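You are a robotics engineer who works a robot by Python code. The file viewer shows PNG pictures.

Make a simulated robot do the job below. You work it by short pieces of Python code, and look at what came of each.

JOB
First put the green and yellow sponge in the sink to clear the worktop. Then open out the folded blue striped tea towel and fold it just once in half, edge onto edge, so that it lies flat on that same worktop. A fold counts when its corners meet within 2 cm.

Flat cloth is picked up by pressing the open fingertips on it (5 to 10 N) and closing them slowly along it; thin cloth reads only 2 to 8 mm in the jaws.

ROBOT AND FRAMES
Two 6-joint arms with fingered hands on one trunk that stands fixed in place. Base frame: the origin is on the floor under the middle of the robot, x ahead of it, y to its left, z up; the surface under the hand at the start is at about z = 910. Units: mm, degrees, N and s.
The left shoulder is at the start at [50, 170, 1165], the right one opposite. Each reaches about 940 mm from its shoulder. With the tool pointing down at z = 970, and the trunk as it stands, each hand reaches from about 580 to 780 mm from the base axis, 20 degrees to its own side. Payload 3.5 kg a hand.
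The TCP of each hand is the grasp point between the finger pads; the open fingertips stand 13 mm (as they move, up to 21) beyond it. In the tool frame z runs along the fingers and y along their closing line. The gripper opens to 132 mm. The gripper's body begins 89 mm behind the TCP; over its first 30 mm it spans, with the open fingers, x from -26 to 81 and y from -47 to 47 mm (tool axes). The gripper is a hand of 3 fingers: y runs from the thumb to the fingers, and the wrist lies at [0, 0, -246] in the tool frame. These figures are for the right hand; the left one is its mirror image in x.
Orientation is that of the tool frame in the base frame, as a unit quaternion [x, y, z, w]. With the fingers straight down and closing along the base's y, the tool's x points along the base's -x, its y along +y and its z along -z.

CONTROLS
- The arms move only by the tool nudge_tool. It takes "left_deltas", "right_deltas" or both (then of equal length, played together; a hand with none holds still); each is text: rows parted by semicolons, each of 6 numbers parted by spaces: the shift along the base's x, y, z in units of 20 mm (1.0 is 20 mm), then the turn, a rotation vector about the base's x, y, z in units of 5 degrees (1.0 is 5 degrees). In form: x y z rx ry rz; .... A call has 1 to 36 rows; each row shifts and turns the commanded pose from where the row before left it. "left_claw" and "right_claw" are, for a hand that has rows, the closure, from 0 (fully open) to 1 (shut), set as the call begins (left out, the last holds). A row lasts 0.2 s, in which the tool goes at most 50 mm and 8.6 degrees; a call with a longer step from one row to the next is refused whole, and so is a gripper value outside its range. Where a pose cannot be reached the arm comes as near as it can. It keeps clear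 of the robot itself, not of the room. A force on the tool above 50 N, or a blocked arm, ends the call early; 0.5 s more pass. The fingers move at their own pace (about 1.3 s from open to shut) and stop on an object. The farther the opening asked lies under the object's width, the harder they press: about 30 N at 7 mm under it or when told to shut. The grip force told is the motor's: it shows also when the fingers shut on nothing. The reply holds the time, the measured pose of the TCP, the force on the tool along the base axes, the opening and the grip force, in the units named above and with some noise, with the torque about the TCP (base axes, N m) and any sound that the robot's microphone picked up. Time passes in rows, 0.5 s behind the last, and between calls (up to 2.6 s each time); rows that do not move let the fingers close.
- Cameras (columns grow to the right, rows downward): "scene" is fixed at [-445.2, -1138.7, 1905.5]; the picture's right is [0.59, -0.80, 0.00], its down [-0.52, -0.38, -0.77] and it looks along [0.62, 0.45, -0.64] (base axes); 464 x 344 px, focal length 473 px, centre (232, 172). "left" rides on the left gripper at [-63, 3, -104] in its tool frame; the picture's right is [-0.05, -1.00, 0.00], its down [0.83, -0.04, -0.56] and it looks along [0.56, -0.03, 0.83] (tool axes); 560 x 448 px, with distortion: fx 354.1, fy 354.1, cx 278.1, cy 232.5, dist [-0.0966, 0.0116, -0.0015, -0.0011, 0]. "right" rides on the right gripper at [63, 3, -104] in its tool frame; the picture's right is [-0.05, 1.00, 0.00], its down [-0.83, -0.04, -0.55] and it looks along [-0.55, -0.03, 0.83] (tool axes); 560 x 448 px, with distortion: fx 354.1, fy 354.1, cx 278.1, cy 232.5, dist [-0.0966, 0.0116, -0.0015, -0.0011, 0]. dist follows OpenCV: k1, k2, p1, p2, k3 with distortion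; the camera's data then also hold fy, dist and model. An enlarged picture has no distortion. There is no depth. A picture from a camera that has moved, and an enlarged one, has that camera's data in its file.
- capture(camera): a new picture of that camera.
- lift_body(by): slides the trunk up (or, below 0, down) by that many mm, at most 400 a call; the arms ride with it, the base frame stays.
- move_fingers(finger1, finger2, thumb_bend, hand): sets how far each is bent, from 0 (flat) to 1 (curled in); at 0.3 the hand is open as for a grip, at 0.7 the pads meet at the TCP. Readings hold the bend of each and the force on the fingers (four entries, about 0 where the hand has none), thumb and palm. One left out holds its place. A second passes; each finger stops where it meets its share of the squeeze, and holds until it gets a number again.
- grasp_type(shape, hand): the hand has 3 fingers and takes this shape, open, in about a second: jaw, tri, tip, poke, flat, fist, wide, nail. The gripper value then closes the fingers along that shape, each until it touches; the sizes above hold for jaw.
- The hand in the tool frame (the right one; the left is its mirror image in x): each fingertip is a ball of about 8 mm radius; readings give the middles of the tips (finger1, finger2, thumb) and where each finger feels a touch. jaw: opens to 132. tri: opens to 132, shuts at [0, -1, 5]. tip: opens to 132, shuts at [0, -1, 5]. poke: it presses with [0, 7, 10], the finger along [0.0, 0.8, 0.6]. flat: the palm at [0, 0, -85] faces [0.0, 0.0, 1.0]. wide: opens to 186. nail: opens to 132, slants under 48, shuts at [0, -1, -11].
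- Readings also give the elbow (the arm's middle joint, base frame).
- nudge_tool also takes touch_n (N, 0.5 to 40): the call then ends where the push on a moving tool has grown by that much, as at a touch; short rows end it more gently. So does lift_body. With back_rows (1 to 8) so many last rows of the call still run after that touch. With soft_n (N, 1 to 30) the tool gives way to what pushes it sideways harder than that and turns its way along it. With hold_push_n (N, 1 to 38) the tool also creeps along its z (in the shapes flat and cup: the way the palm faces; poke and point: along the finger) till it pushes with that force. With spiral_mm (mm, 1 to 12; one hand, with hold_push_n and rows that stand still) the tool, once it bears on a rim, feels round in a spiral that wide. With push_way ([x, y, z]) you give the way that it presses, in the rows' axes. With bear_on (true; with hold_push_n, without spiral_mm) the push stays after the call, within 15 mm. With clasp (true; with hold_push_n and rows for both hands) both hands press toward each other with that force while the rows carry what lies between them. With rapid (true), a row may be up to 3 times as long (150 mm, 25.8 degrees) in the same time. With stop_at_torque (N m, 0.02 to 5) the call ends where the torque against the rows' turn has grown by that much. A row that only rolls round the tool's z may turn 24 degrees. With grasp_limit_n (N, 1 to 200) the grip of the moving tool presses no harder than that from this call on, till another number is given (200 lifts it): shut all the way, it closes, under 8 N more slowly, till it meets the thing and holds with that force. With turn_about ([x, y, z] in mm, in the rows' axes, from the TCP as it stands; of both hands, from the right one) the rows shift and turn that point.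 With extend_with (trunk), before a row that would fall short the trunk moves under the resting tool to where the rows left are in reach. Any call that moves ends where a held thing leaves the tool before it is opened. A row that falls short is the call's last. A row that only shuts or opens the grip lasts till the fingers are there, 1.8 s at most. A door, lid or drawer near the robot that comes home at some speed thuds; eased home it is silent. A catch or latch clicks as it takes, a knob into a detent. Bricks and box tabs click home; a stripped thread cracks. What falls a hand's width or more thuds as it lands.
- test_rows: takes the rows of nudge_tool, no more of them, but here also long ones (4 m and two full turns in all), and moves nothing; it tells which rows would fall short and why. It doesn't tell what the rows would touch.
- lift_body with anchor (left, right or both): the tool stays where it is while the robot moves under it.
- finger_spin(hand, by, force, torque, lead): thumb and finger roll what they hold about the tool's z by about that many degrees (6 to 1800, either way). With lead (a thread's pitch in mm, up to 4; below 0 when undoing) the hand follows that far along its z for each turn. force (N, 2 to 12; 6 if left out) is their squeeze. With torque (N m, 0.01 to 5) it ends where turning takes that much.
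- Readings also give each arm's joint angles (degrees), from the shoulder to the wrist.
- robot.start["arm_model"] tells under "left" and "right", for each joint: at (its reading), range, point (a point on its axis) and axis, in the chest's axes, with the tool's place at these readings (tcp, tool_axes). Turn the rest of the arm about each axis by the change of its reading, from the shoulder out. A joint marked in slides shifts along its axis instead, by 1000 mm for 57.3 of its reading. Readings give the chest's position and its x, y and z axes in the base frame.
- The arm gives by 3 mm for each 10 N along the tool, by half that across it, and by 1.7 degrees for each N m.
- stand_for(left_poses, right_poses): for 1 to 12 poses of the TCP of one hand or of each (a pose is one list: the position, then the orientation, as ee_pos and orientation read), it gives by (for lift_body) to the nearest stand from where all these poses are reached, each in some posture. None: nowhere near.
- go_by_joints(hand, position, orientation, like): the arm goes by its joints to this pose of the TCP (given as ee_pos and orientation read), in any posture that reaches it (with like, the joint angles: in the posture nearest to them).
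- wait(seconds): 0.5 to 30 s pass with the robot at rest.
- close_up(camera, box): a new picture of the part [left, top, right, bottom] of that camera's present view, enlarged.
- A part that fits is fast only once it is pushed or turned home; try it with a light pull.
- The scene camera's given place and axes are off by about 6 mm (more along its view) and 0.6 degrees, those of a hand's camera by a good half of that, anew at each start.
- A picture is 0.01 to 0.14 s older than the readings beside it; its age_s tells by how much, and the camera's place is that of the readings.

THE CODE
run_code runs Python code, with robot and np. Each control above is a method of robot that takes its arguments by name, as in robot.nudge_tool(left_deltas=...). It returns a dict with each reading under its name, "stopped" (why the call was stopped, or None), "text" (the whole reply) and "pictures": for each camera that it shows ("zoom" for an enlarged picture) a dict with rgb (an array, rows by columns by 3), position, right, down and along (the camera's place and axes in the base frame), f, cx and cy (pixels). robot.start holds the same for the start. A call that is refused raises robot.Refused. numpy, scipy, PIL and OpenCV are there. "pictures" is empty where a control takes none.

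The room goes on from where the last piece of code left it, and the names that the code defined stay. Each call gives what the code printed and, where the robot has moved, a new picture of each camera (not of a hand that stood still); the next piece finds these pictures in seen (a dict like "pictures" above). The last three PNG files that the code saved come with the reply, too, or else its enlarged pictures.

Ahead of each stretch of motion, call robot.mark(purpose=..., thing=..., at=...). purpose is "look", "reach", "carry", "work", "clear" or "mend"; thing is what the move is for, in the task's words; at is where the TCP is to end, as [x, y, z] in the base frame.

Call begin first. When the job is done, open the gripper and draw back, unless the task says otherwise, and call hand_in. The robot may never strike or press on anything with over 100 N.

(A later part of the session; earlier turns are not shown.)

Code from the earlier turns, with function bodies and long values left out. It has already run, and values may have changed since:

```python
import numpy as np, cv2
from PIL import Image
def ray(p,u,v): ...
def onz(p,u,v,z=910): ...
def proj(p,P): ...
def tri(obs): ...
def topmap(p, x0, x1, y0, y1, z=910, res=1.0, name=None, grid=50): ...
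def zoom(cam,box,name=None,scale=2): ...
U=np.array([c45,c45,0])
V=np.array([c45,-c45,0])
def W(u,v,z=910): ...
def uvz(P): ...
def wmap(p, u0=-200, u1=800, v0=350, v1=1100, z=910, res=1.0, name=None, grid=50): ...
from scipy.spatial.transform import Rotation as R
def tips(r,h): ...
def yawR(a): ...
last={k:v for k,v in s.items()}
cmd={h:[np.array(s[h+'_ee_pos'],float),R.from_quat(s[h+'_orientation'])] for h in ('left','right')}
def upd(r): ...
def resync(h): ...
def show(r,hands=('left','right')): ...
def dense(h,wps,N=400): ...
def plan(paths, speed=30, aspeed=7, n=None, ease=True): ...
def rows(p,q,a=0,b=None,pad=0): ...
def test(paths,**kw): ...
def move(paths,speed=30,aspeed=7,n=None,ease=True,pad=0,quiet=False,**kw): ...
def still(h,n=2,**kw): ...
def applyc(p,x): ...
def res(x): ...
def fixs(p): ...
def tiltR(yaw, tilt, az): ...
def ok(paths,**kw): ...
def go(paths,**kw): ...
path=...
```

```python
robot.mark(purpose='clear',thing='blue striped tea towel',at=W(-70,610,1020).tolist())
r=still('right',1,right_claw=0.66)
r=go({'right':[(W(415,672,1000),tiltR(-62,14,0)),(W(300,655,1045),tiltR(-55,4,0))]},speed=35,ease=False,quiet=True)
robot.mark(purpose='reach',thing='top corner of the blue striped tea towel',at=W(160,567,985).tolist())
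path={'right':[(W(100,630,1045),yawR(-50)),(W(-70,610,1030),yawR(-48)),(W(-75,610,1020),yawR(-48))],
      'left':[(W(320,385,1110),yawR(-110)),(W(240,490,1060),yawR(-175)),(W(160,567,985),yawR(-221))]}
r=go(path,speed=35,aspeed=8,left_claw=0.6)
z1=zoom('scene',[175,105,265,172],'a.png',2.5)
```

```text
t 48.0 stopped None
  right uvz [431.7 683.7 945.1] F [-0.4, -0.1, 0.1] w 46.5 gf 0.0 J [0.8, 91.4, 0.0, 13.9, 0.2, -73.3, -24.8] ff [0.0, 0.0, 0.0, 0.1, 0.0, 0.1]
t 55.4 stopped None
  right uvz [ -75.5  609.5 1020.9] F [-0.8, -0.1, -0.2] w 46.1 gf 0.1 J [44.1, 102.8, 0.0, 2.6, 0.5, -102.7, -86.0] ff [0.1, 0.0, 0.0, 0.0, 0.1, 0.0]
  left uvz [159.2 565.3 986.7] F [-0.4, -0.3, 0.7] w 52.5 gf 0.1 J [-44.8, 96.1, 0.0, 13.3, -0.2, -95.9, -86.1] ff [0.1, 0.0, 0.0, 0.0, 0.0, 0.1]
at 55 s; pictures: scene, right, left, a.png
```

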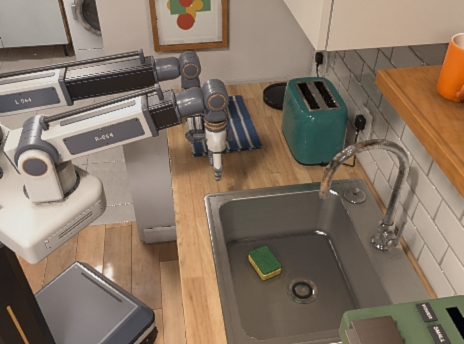

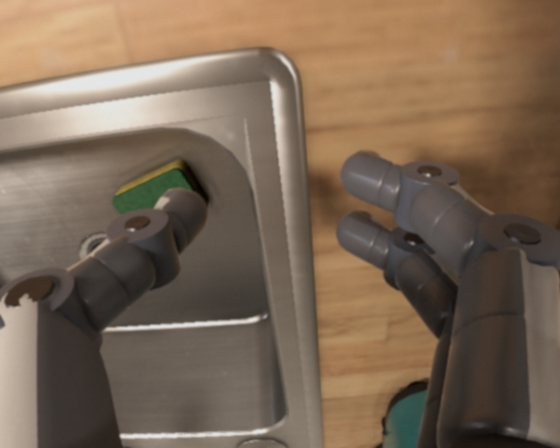

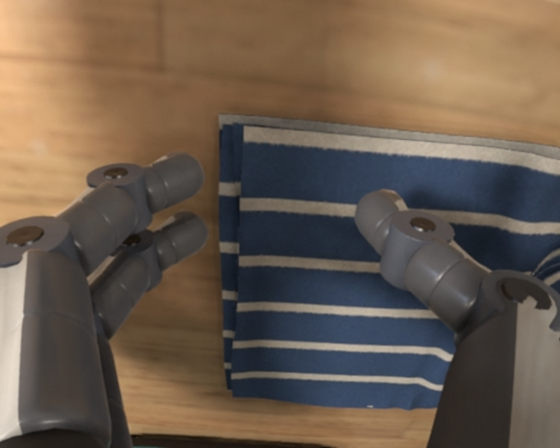

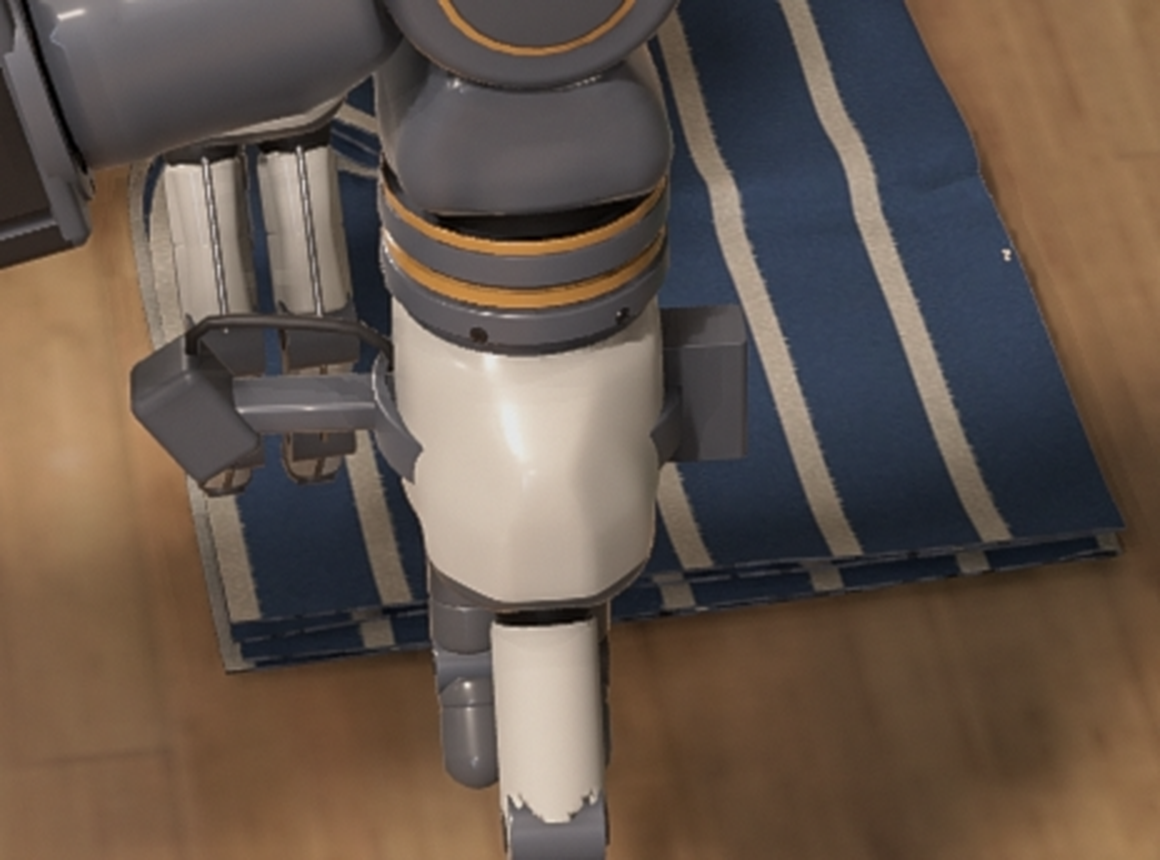

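```python
za=zoom('left',[200,105,325,205],'a.png',2)
zb=zoom('left',[130,130,430,370],'b.png',2)
print(last['left_fingertips'],last['left_bend'])
print(proj(zb,tips(last,'left'))*2, 'r px', 8*zb['f']*2/np.linalg.norm(tips(last,'left')-zb['position'],axis=1))
wmap(seen['left'],100,240,525,665,z=914,res=0.14,name='c.png',grid=10);
```

```text
[[-11.8, 35.2, 5.3], [11.4, 34.4, 4.7], [-0.3, -36.0, 4.1]] [0.54, 0.54, 0.54]
[[181.673189   167.1458184 ]
 [213.10525406 379.5674414 ]
 [921.57806525 313.92343736]] r px [82.15781363 75.73467139 78.08085514]
at 55 s; pictures: a.png, b.png, c.png
```

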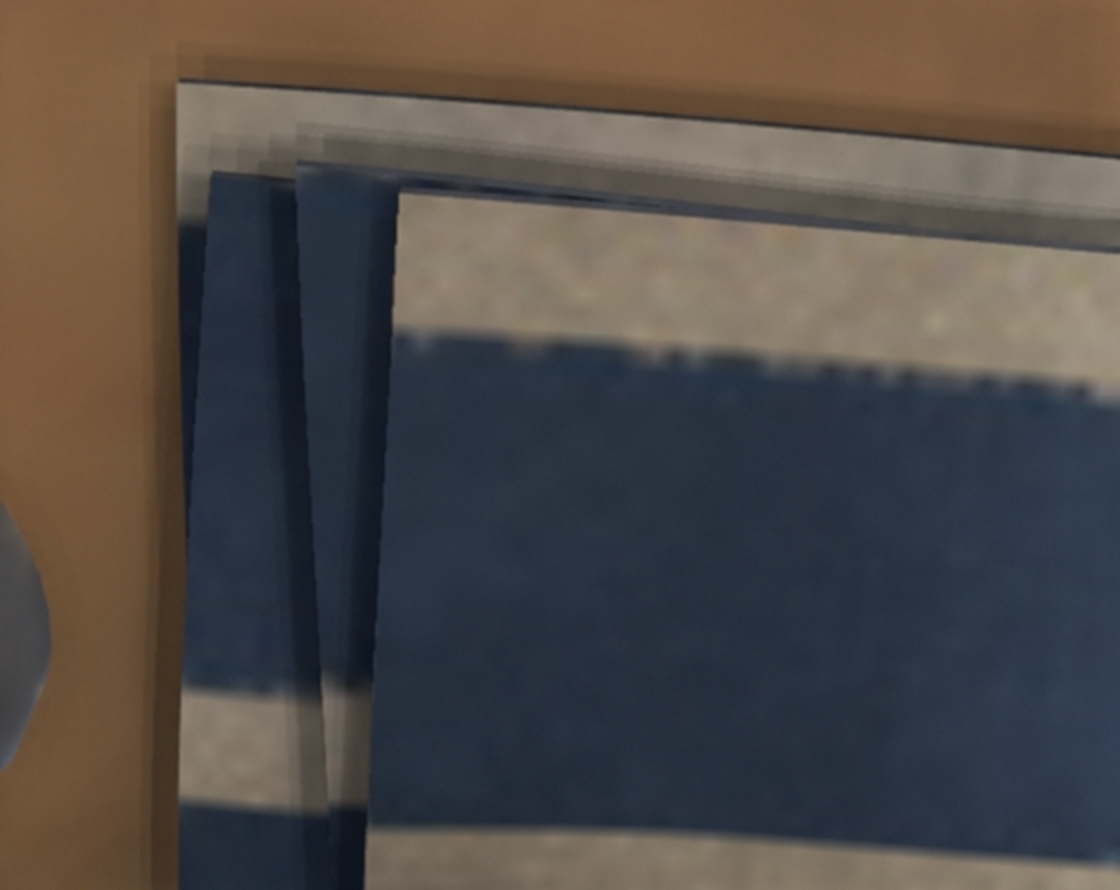

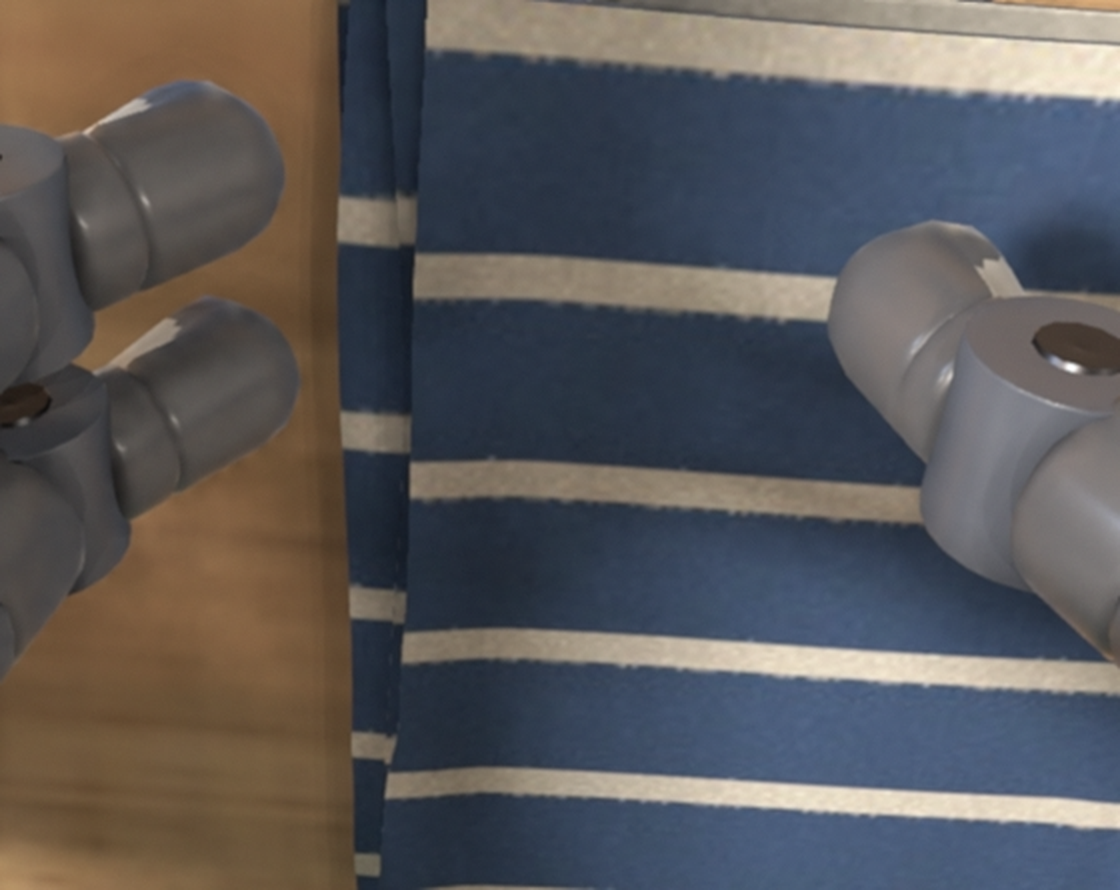

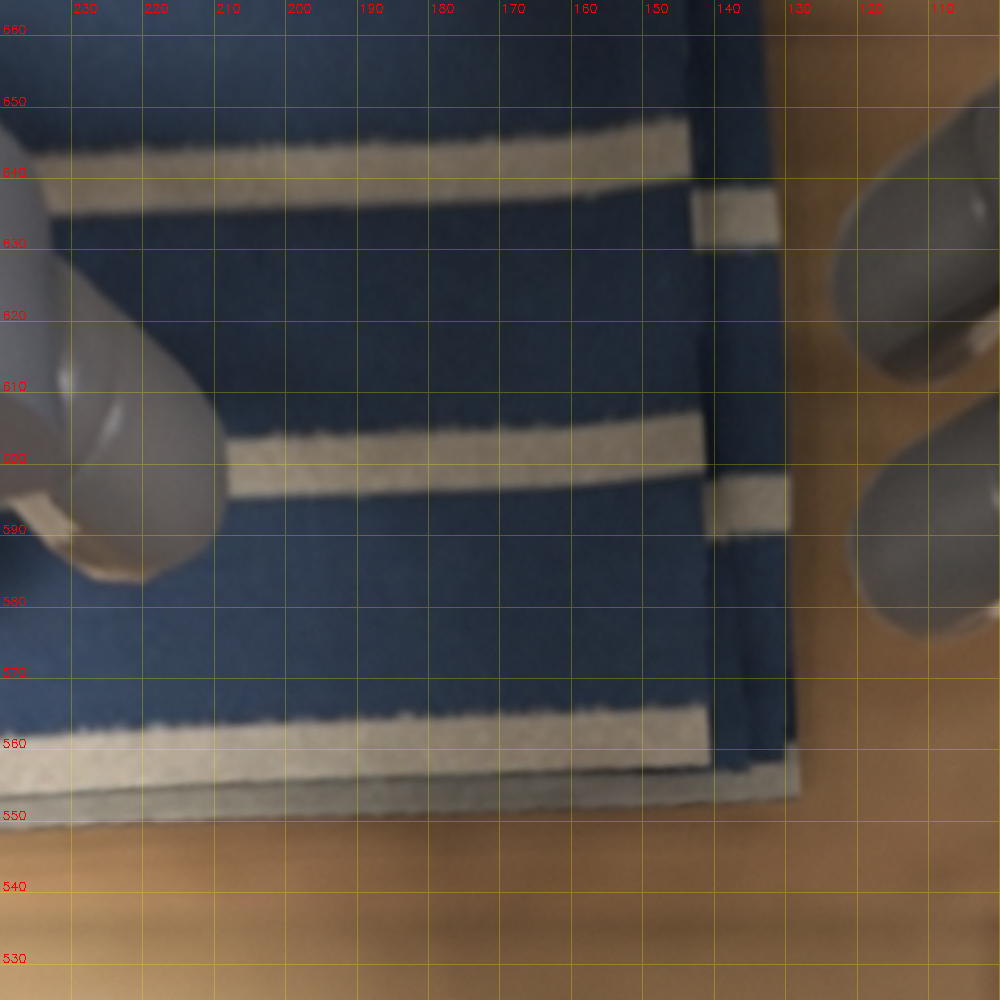

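```python
def camfix(p,dx,dy):
    q=dict(p); k=p['f']/354.1; q['cx']+=dx*k; q['cy']+=dy*k; return q
r=robot.move_fingers(finger1=0.488,finger2=0.557,thumb_bend=0.70,hand='left'); upd(r); print(r['left_fingertips'])
RL=R.from_rotvec(U*np.radians(2.5))*yawR(-223)
T=W(180,573.5,938)+np.array(r['left_fingertips'])@RL.as_matrix().T
print([uvz(t).round(1) for t in T])
```

```text
[[-11.2, 44.0, 5.0], [11.9, 32.9, 4.7], [-0.7, -9.3, 3.0]]
[array([135.6, 563.6, 933.4]), array([147.5, 586.3, 932.7]), array([189.3, 572.3, 935. ])]
at 56 s; pictures: scene, left
```

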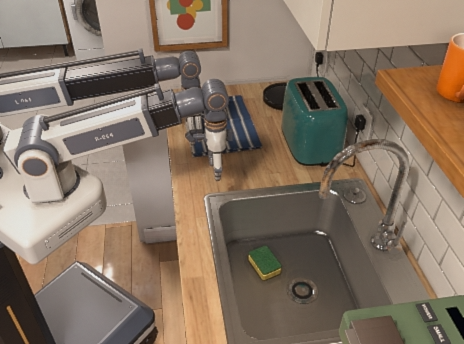

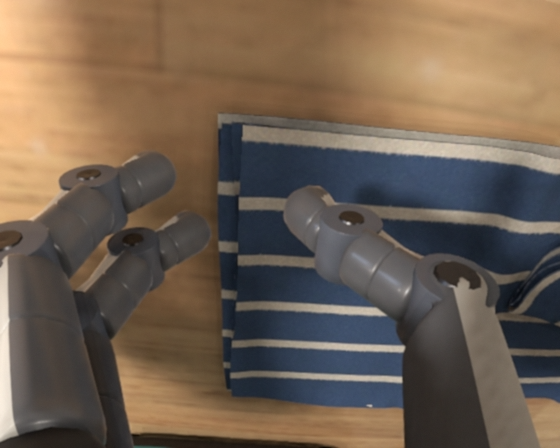

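```python
ft=np.array(last['left_fingertips'])
best=None
for a in (-2.5,):
  for b in (-1.2,1.2):
    Rr=R.from_rotvec((U*a+V*b)*np.pi/180)*yawR(-223)
    T=np.array([uvz(t) for t in W(181,573.5,936)+ft@Rr.as_matrix().T]); print(a,b,T.round(1))
    if best is None or T[2,2]-T[0,2]<best[0]: best=(T[2,2]-T[0,2],Rr)
RL=best[1]
robot.mark(purpose='reach',thing='top corner of the blue striped tea towel',at=W(181,573.5,926).tolist())
r=go({'left':[(W(181,574,950),RL),(W(181.5,574.5,934),RL)]},speed=14)
print([uvz(t).round(1) for t in tips(last,'left')])
za=zoom('left',[100,110,280,254],'a.png',2)
wmap(seen['left'],110,210,535,635,z=914,res=0.1,name='c.png',grid=10);
```

```text
-2.5 -1.2 [[136.5 564.  931.5]
 [148.5 586.7 932.6]
 [190.2 572.6 932.8]]
-2.5 1.2 [[136.8 564.1 929.7]
 [148.6 586.7 931.2]
 [190.3 572.6 933.2]]
t 57.9 stopped None
  left uvz [182.6 572.4 935.6] F [-0.2, 0.9, -0.3] w 39.5 gf 0.1 J [-42.4, 91.5, 0.0, 13.0, 1.0, -89.1, -90.8] ff [0.1, 0.0, 0.0, 0.0, 0.0, 0.0]
[array([138.2, 562.9, 930.9]), array([150.1, 585.6, 932. ]), array([191.6, 572.1, 931.1])]
at 58 s; pictures: scene, left, a.png, c.png
```

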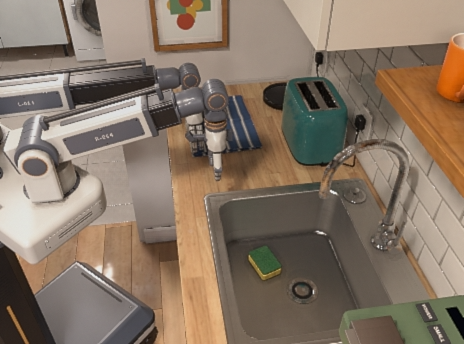

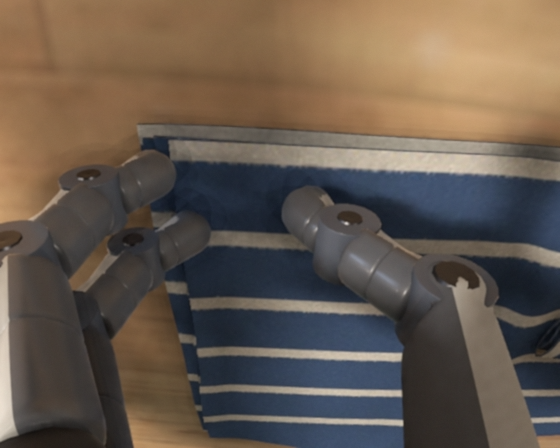

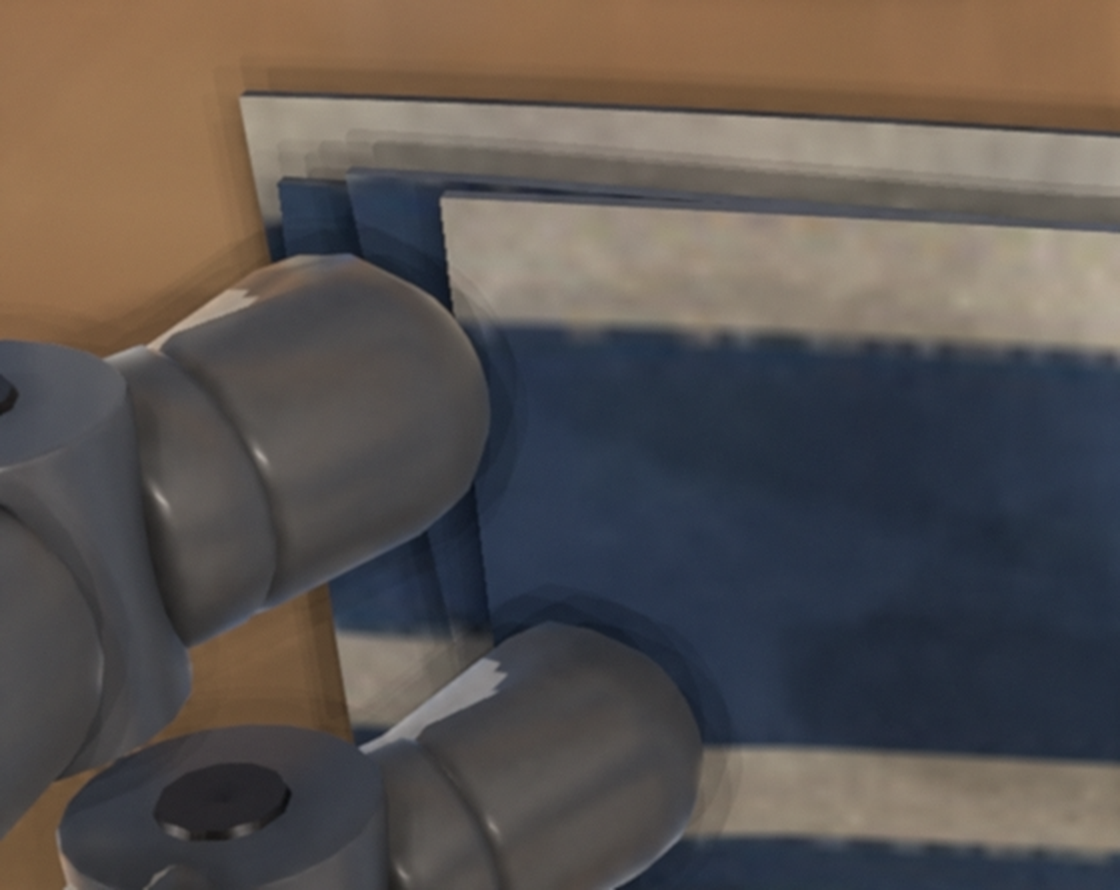

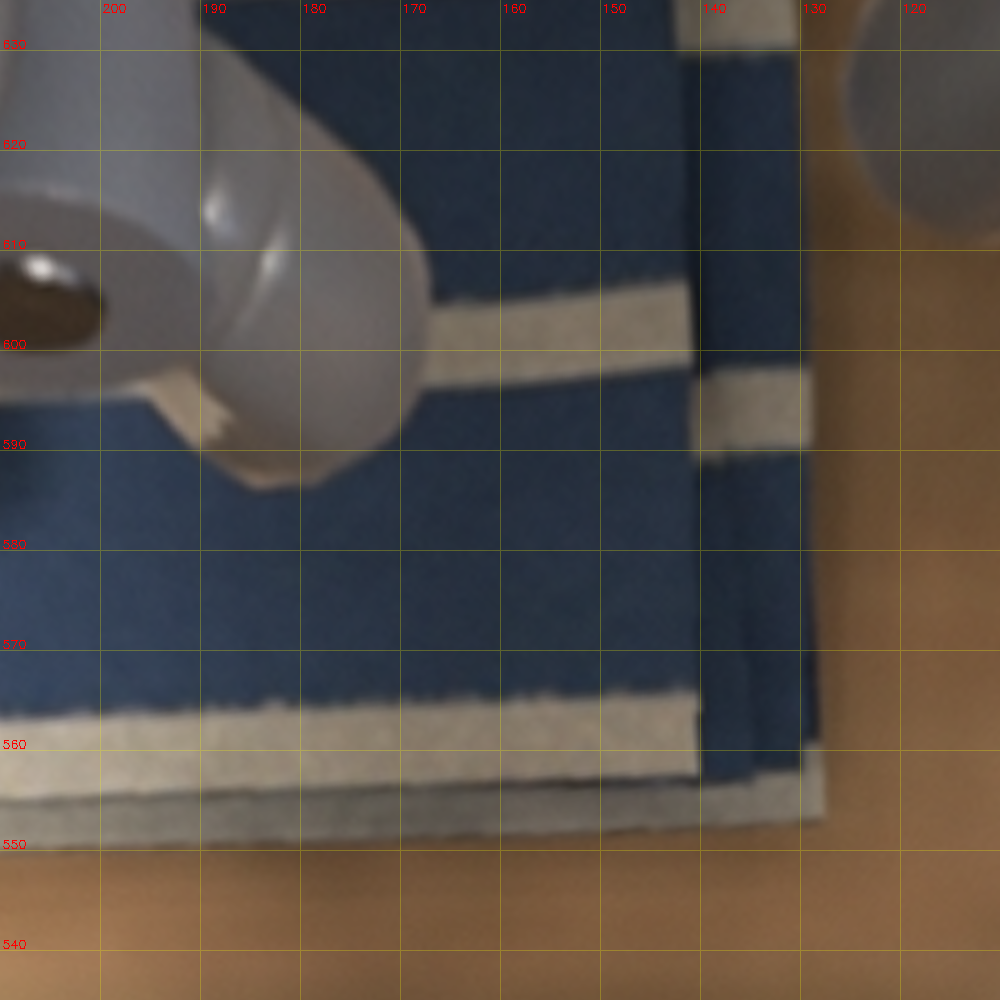

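```python
for nm,u,v,zz in [('O1',241,95,911.5),('I1',280,180,913),('I4',347,172,914.5),('O4',441,197,916),('O4b',492,635,916),('I4b',450,635,914.5)]:
    print(nm,uvz(onz(za,u/2,v/2,zz)).round(1))
T=tips(last,'left');print(proj(za,T)*2, 8*za['f']*2/np.linalg.norm(T-za['position'],axis=1))
im=np.ascontiguousarray(cv2.resize(za['rgb'],None,fx=2,fy=2))
for t in T[:2]:
    d=np.random.randn(3000,3);d/=np.linalg.norm(d,axis=1)[:,None]
    h=cv2.convexHull((proj(za,t+8*d)*2).astype(np.int32)); cv2.polylines(im,[h],True,(255,0,0),1)
    c=proj(za,[t[0],t[1],914.5])[0]*2; cv2.circle(im,(int(c[0]),int(c[1])),4,(0,255,0),-1)
Image.fromarray(im).save('a.png')
```

```text
O1 [126.2 552.6 911.5]
I1 [128.4 557.1 913. ]
I4 [133.1 555.6 914.5]
O4 [139. 556. 916.]
O4b [139.3 586.9 916. ]
I4b [135.9 588.2 914.5]
[[ 365.96652258  415.68312698]
 [ 600.78003966  771.57055983]
 [1299.86609331  634.10470515]] [134.75820082 126.56782441 135.47283173]
at 58 s; pictures: a.png
```

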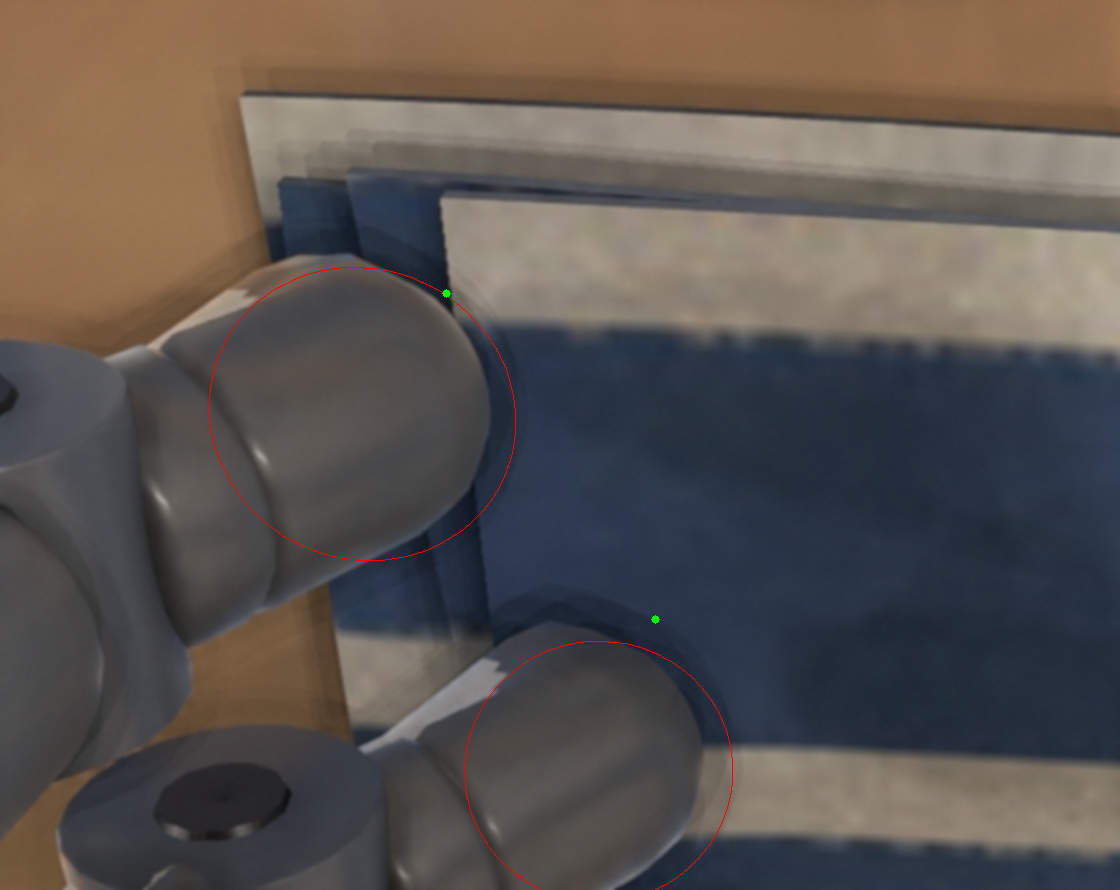

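```python
r=move({'left':[(W(178.5,574.5,928),RL)]},n=2,ease=False,quiet=True)
r=move({'left':[(W(178.5,574.5,918),RL)]},speed=1.0,ease=False,touch_n=3)
r=still('left',4)
print(r['left_torque'],[uvz(t).round(1) for t in tips(last,'left')])
za=zoom('left',[100,110,380,334],'a.png',2)
```

```text
t 60.2 stopped stopped in row 6 (left hand): the force on the tool changed by as much as was asked; the commanded pose now lies on the row's line, as far along as the tool got
  left uvz [178.3 572.  928.1] F [1.4, 0.4, 1.3] w 39.2 gf 0.1 J [-42.6, 90.9, 0.0, 13.0, 1.0, -88.4, -90.5] ff [0.0, 0.0, 0.0, 0.1, 0.0, 0.0]
t 61.1 stopped None
  left uvz [178.3 572.2 928.1] F [0.7, 0.3, 0.7] w 39.2 gf 0.0 J [-42.6, 90.9, 0.0, 13.0, 1.0, -88.4, -90.5] ff [0.0, 0.0, 0.0, 0.1, 0.0, 0.1]
[0.0, -0.01, -0.01] [array([133.9, 562.7, 923.4]), array([145.8, 585.4, 924.5]), array([187.2, 571.9, 923.6])]
at 61 s; pictures: scene, left, a.png
```

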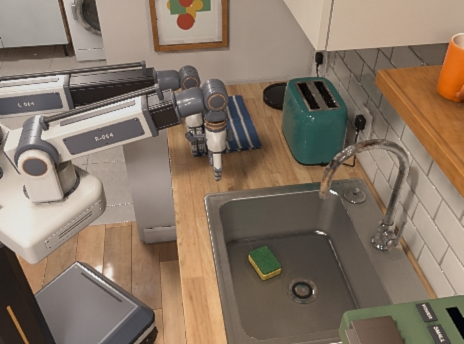

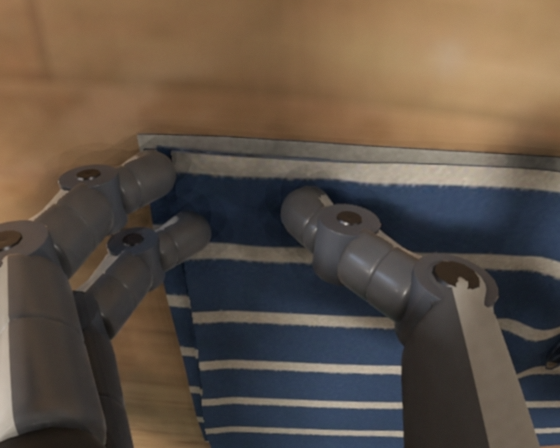

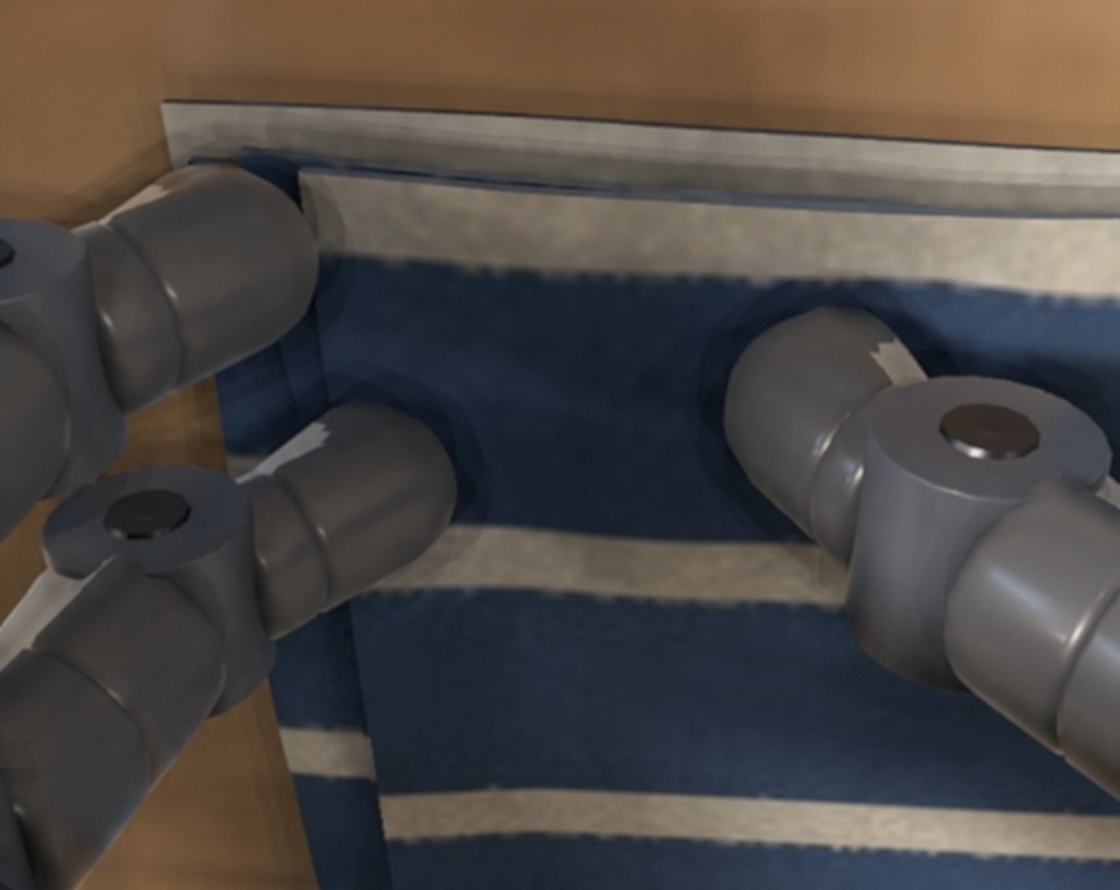

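```python
r=move({'left':[(cmd['left'][0]+[0,0,-1.2],None)]},n=1,pad=6)
print(r['left_torque'],[uvz(t).round(1) for t in tips(last,'left')])
print([l for l in r['text'].split('\n') if 'touch' in l or 'mean' in l])
za=zoom('left',[100,110,380,334],'a.png',2)
zb=zoom('scene',[186,138,212,160],'b.png',2)
```

```text
t 62.6 stopped None
  left uvz [178.4 572.1 927.9] F [-0.8, 0.7, 2.8] w 39.2 gf 0.0 J [-42.6, 90.9, 0.0, 13.0, 1.0, -88.4, -90.5] ff [0.0, 0.0, 0.0, 0.0, 0.1, 0.0]
[0.02, 0.05, -0.04] [array([134. , 562.6, 923.2]), array([145.9, 585.3, 924.3]), array([187.3, 571.8, 923.4])]
['left_mean force: [-0.02, 0.08, 3.09]', 'right_mean force: [0.18, -0.04, -0.17]']
at 63 s; pictures: scene, a.png, b.png
```

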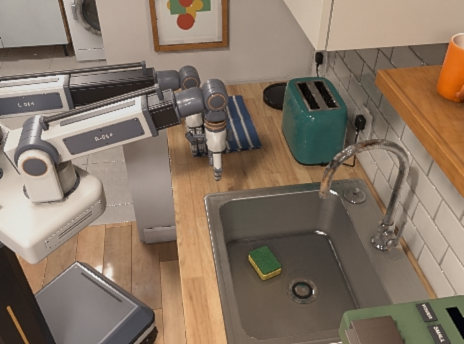

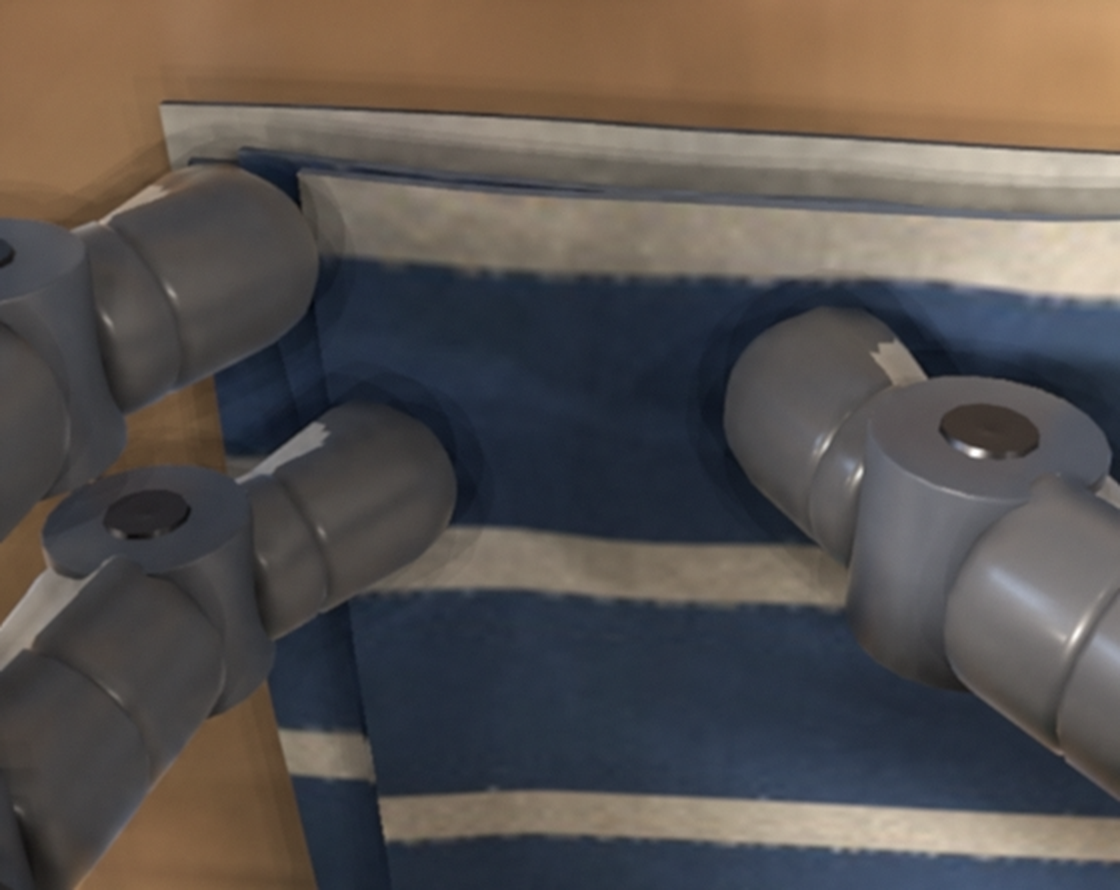

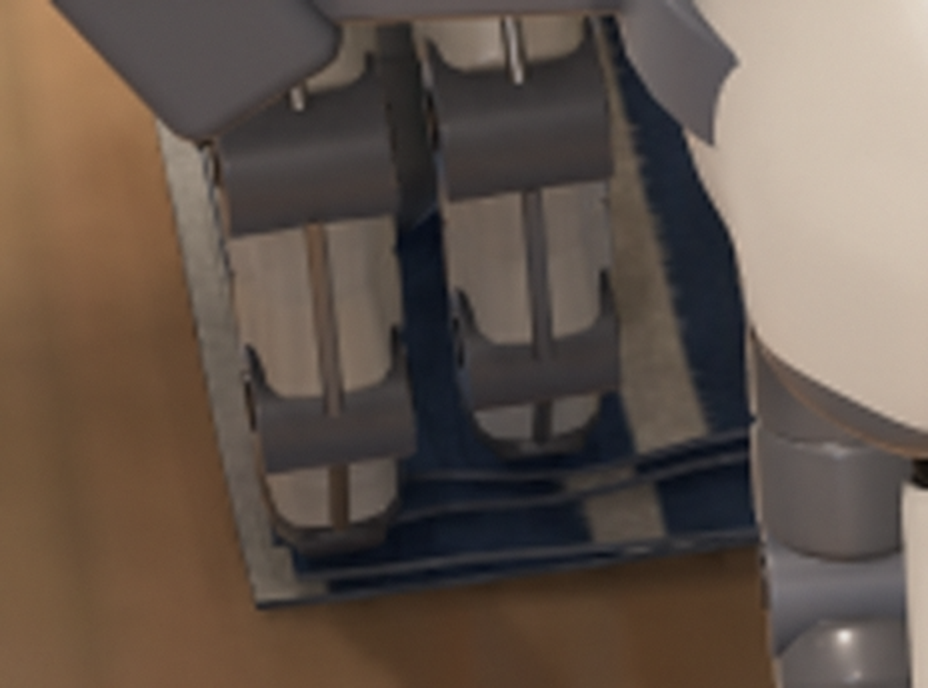

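```python
robot.mark(purpose='reach',thing='top corner of the blue striped tea towel',at=last['left_ee_pos'])
r=robot.move_fingers(finger2=0.63,hand='left'); upd(r); show(r,['left']); print(r['left_fingertips'])
za=zoom('left',[100,110,380,334],'a.png',2)
zb=zoom('scene',[186,138,212,160],'b.png',2)
```

```text
t 63.5 stopped None
  left uvz [178.5 572.2 927.8] F [0.2, 0.2, 3.7] w 39.2 gf 0.0 J [-42.7, 90.9, 0.0, 13.0, 1.0, -88.4, -90.5] ff [0.0, 0.0, 0.1, 0.0, 0.0, 0.1]
[[-11.2, 44.0, 5.0], [12.0, 20.2, 5.1], [-0.2, -9.0, 4.3]]
at 64 s; pictures: scene, a.png, b.png
```

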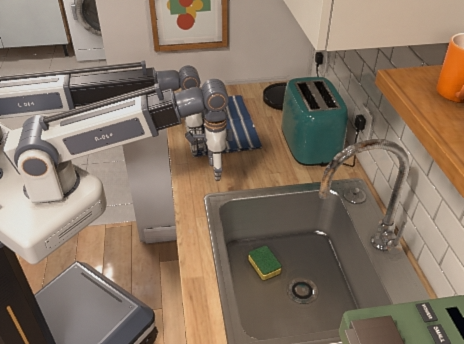

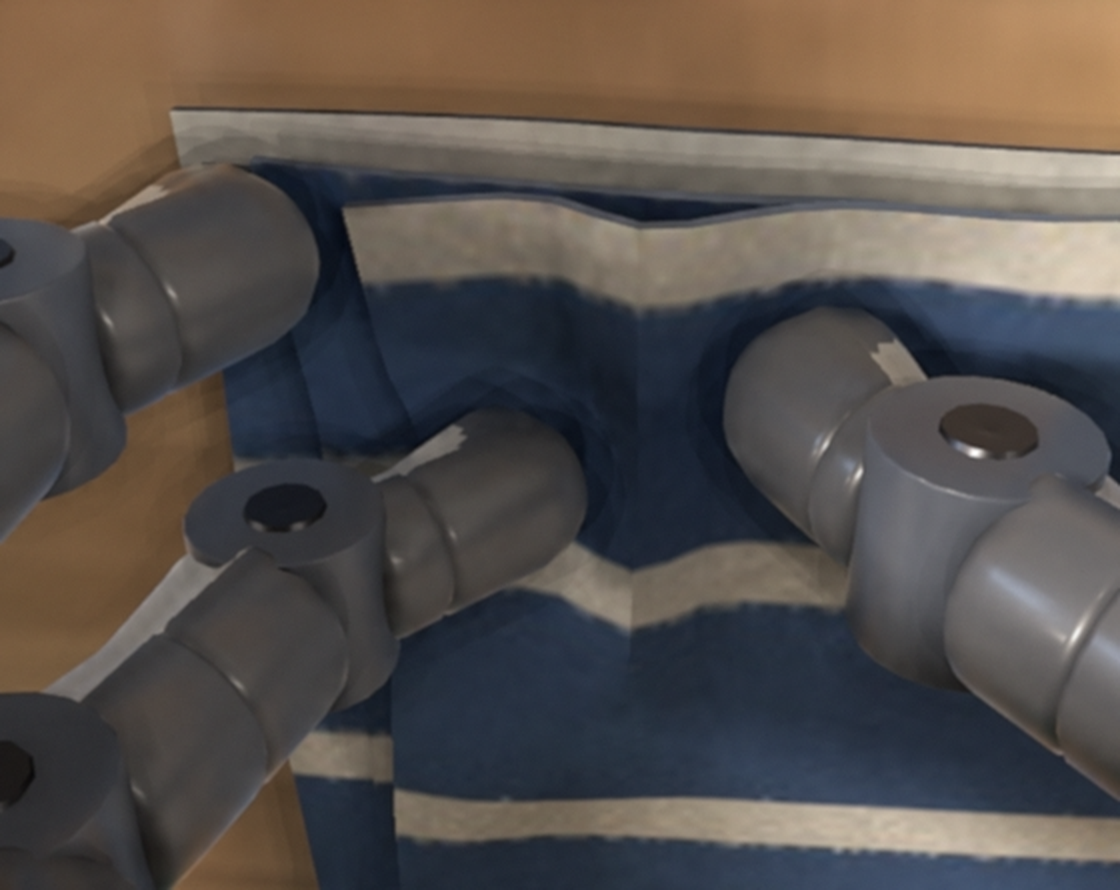

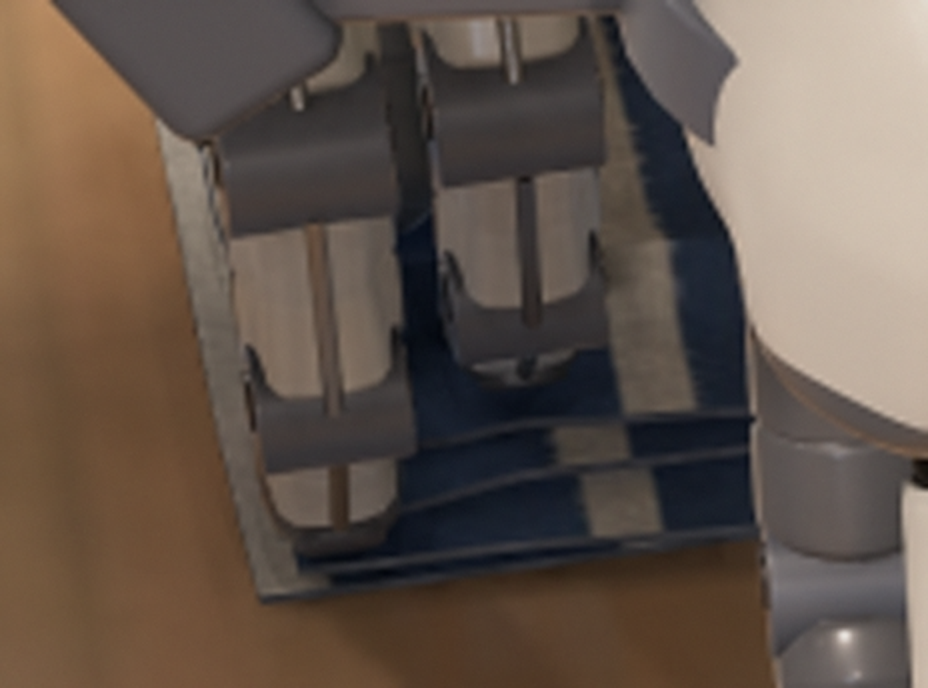

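```python
r=robot.move_fingers(finger2=0.69,hand='left'); upd(r); show(r,['left']); print(r['left_fingertips'])
za=zoom('left',[100,110,380,334],'a.png',2)
zb=zoom('scene',[186,138,212,160],'b.png',2)
```

```text
t 64.4 stopped None
  left uvz [178.5 572.2 927.8] F [0.8, -0.4, 3.4] w 39.2 gf 0.1 J [-42.7, 90.9, 0.0, 13.0, 1.0, -88.4, -90.5] ff [0.1, 0.0, 0.1, 0.0, 0.0, 0.0]
[[-11.2, 44.0, 5.0], [12.0, 10.1, 4.9], [-0.2, -9.0, 4.3]]
at 64 s; pictures: scene, a.png, b.png
```

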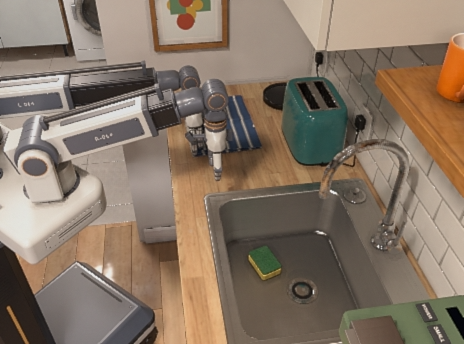

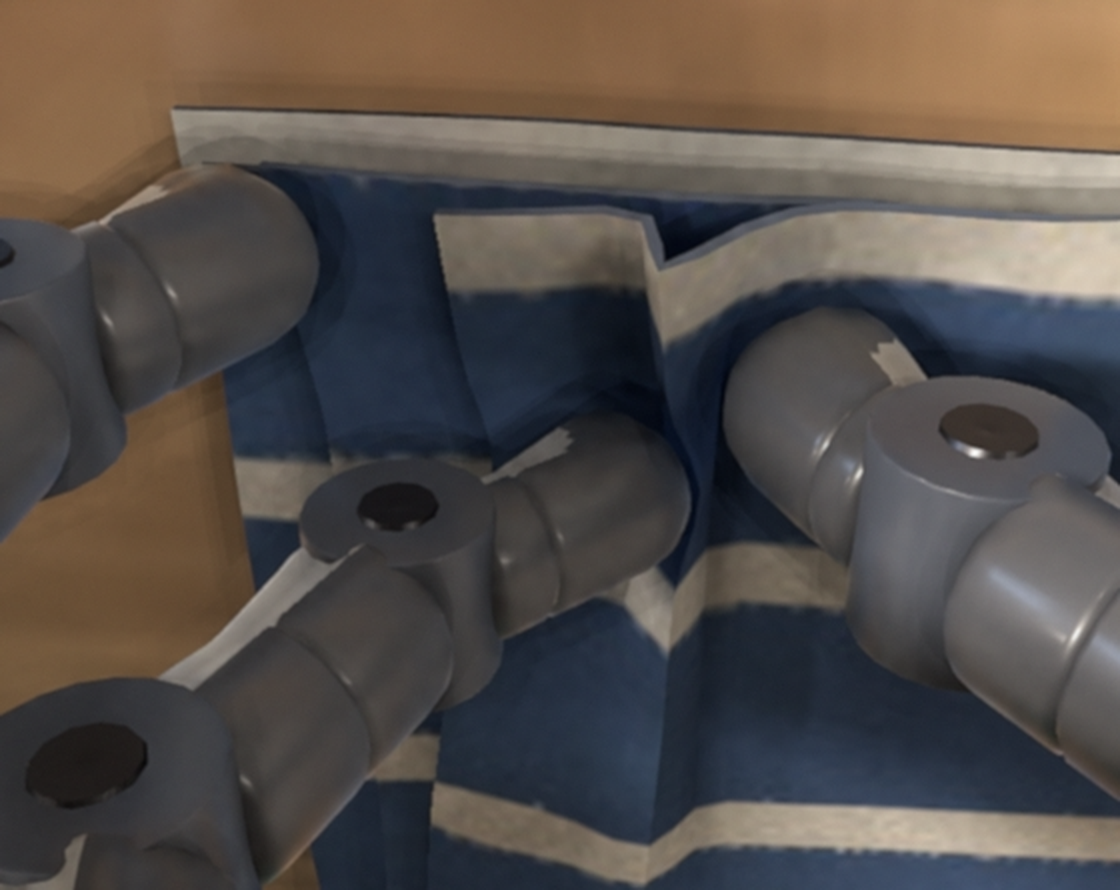

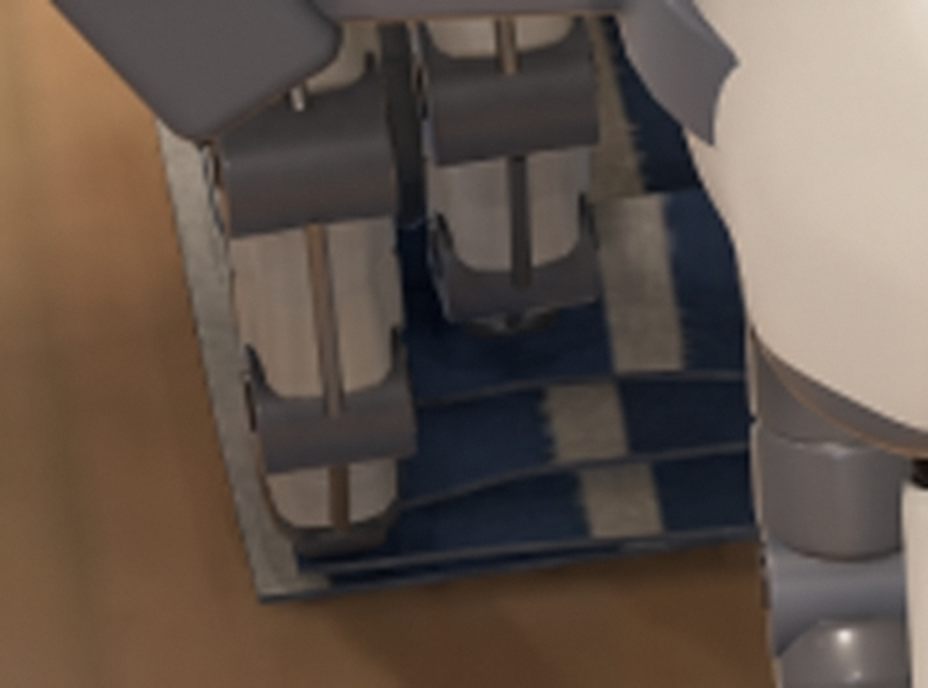

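```python
r=robot.move_fingers(finger2=0.80,thumb_bend=0.74,hand='left'); upd(r); show(r,['left']); print(r['left_fingertips'],r['left_bend'])
print([l for l in r['text'].split('\n') if 'touch' in l])
za=zoom('left',[100,110,380,334],'a.png',2)
```

```text
t 65.4 stopped None
  left uvz [178.4 573.  927.1] F [0.5, 0.2, 1.3] w 37.1 gf 0.0 J [-42.6, 90.8, 0.0, 13.0, 1.0, -88.4, -90.5] ff [0.0, 0.1, 0.0, 0.0, 0.0, 0.1]
[[-11.2, 44.0, 5.0], [11.7, 1.4, -2.7], [-0.4, -6.8, 3.7]] [0.48, 0.75, 0.71]
[]
at 66 s; pictures: scene, a.png
```

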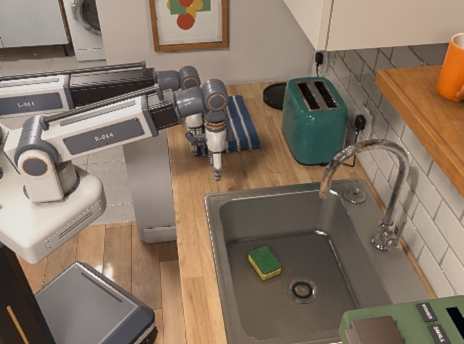

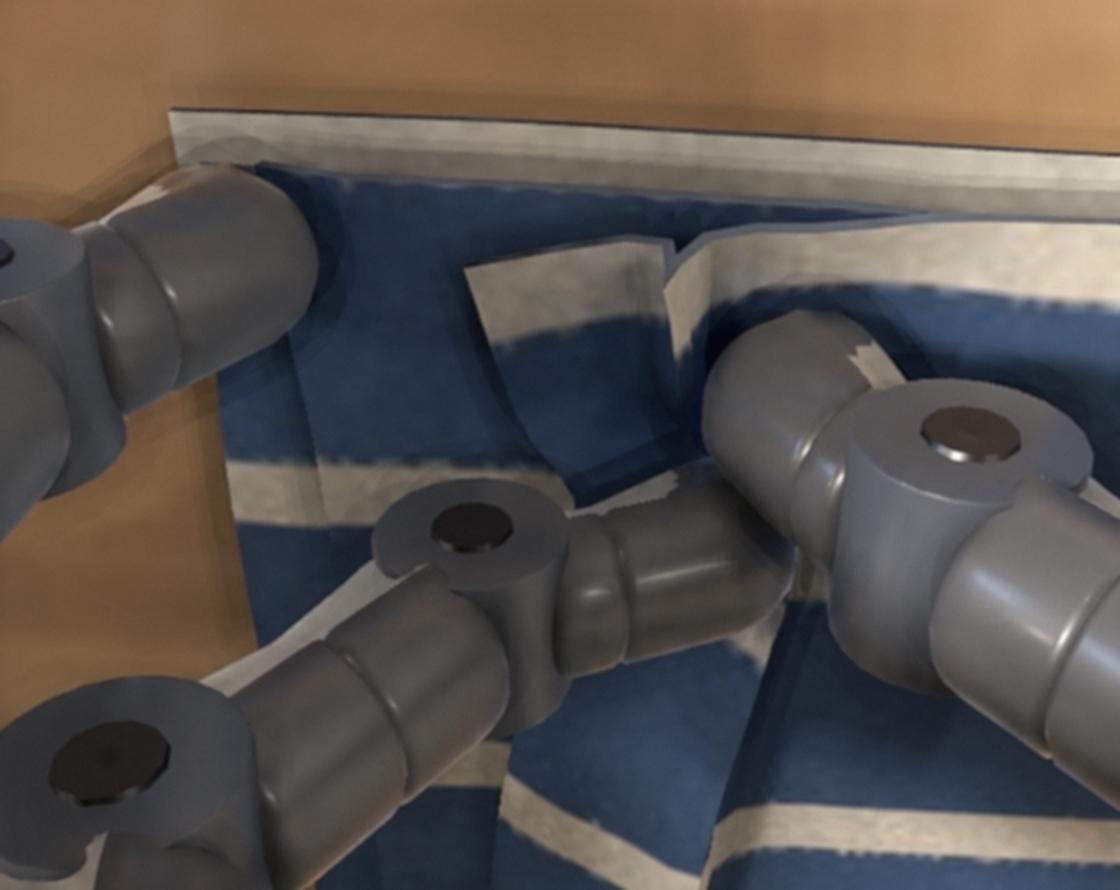

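```python
r=move({'left':[(cmd['left'][0]+[0,0,10],None)]},n=3,ease=False)
print(r['left_fingertips'],r['left_bend'])
za=zoom('left',[100,110,380,334],'a.png',2)
zb=zoom('scene',[186,136,214,160],'b.png',2)
zc3=zoom('right',[440,0,560,150],'c.png',1)
```

```text
t 66.4 stopped None
  left uvz [178.3 571.3 935.7] F [-0.5, 0.4, 0.7] w 37.1 gf 0.1 J [-42.6, 91.7, 0.0, 12.9, 1.0, -89.2, -90.5] ff [0.0, 0.1, 0.1, 0.0, 0.1, 0.0]
[[-11.2, 44.0, 5.0], [12.2, 0.5, -2.7], [-0.4, -6.8, 3.7]] [0.48, 0.75, 0.71]
at 66 s; pictures: scene, left, a.png, b.png, c.png
```

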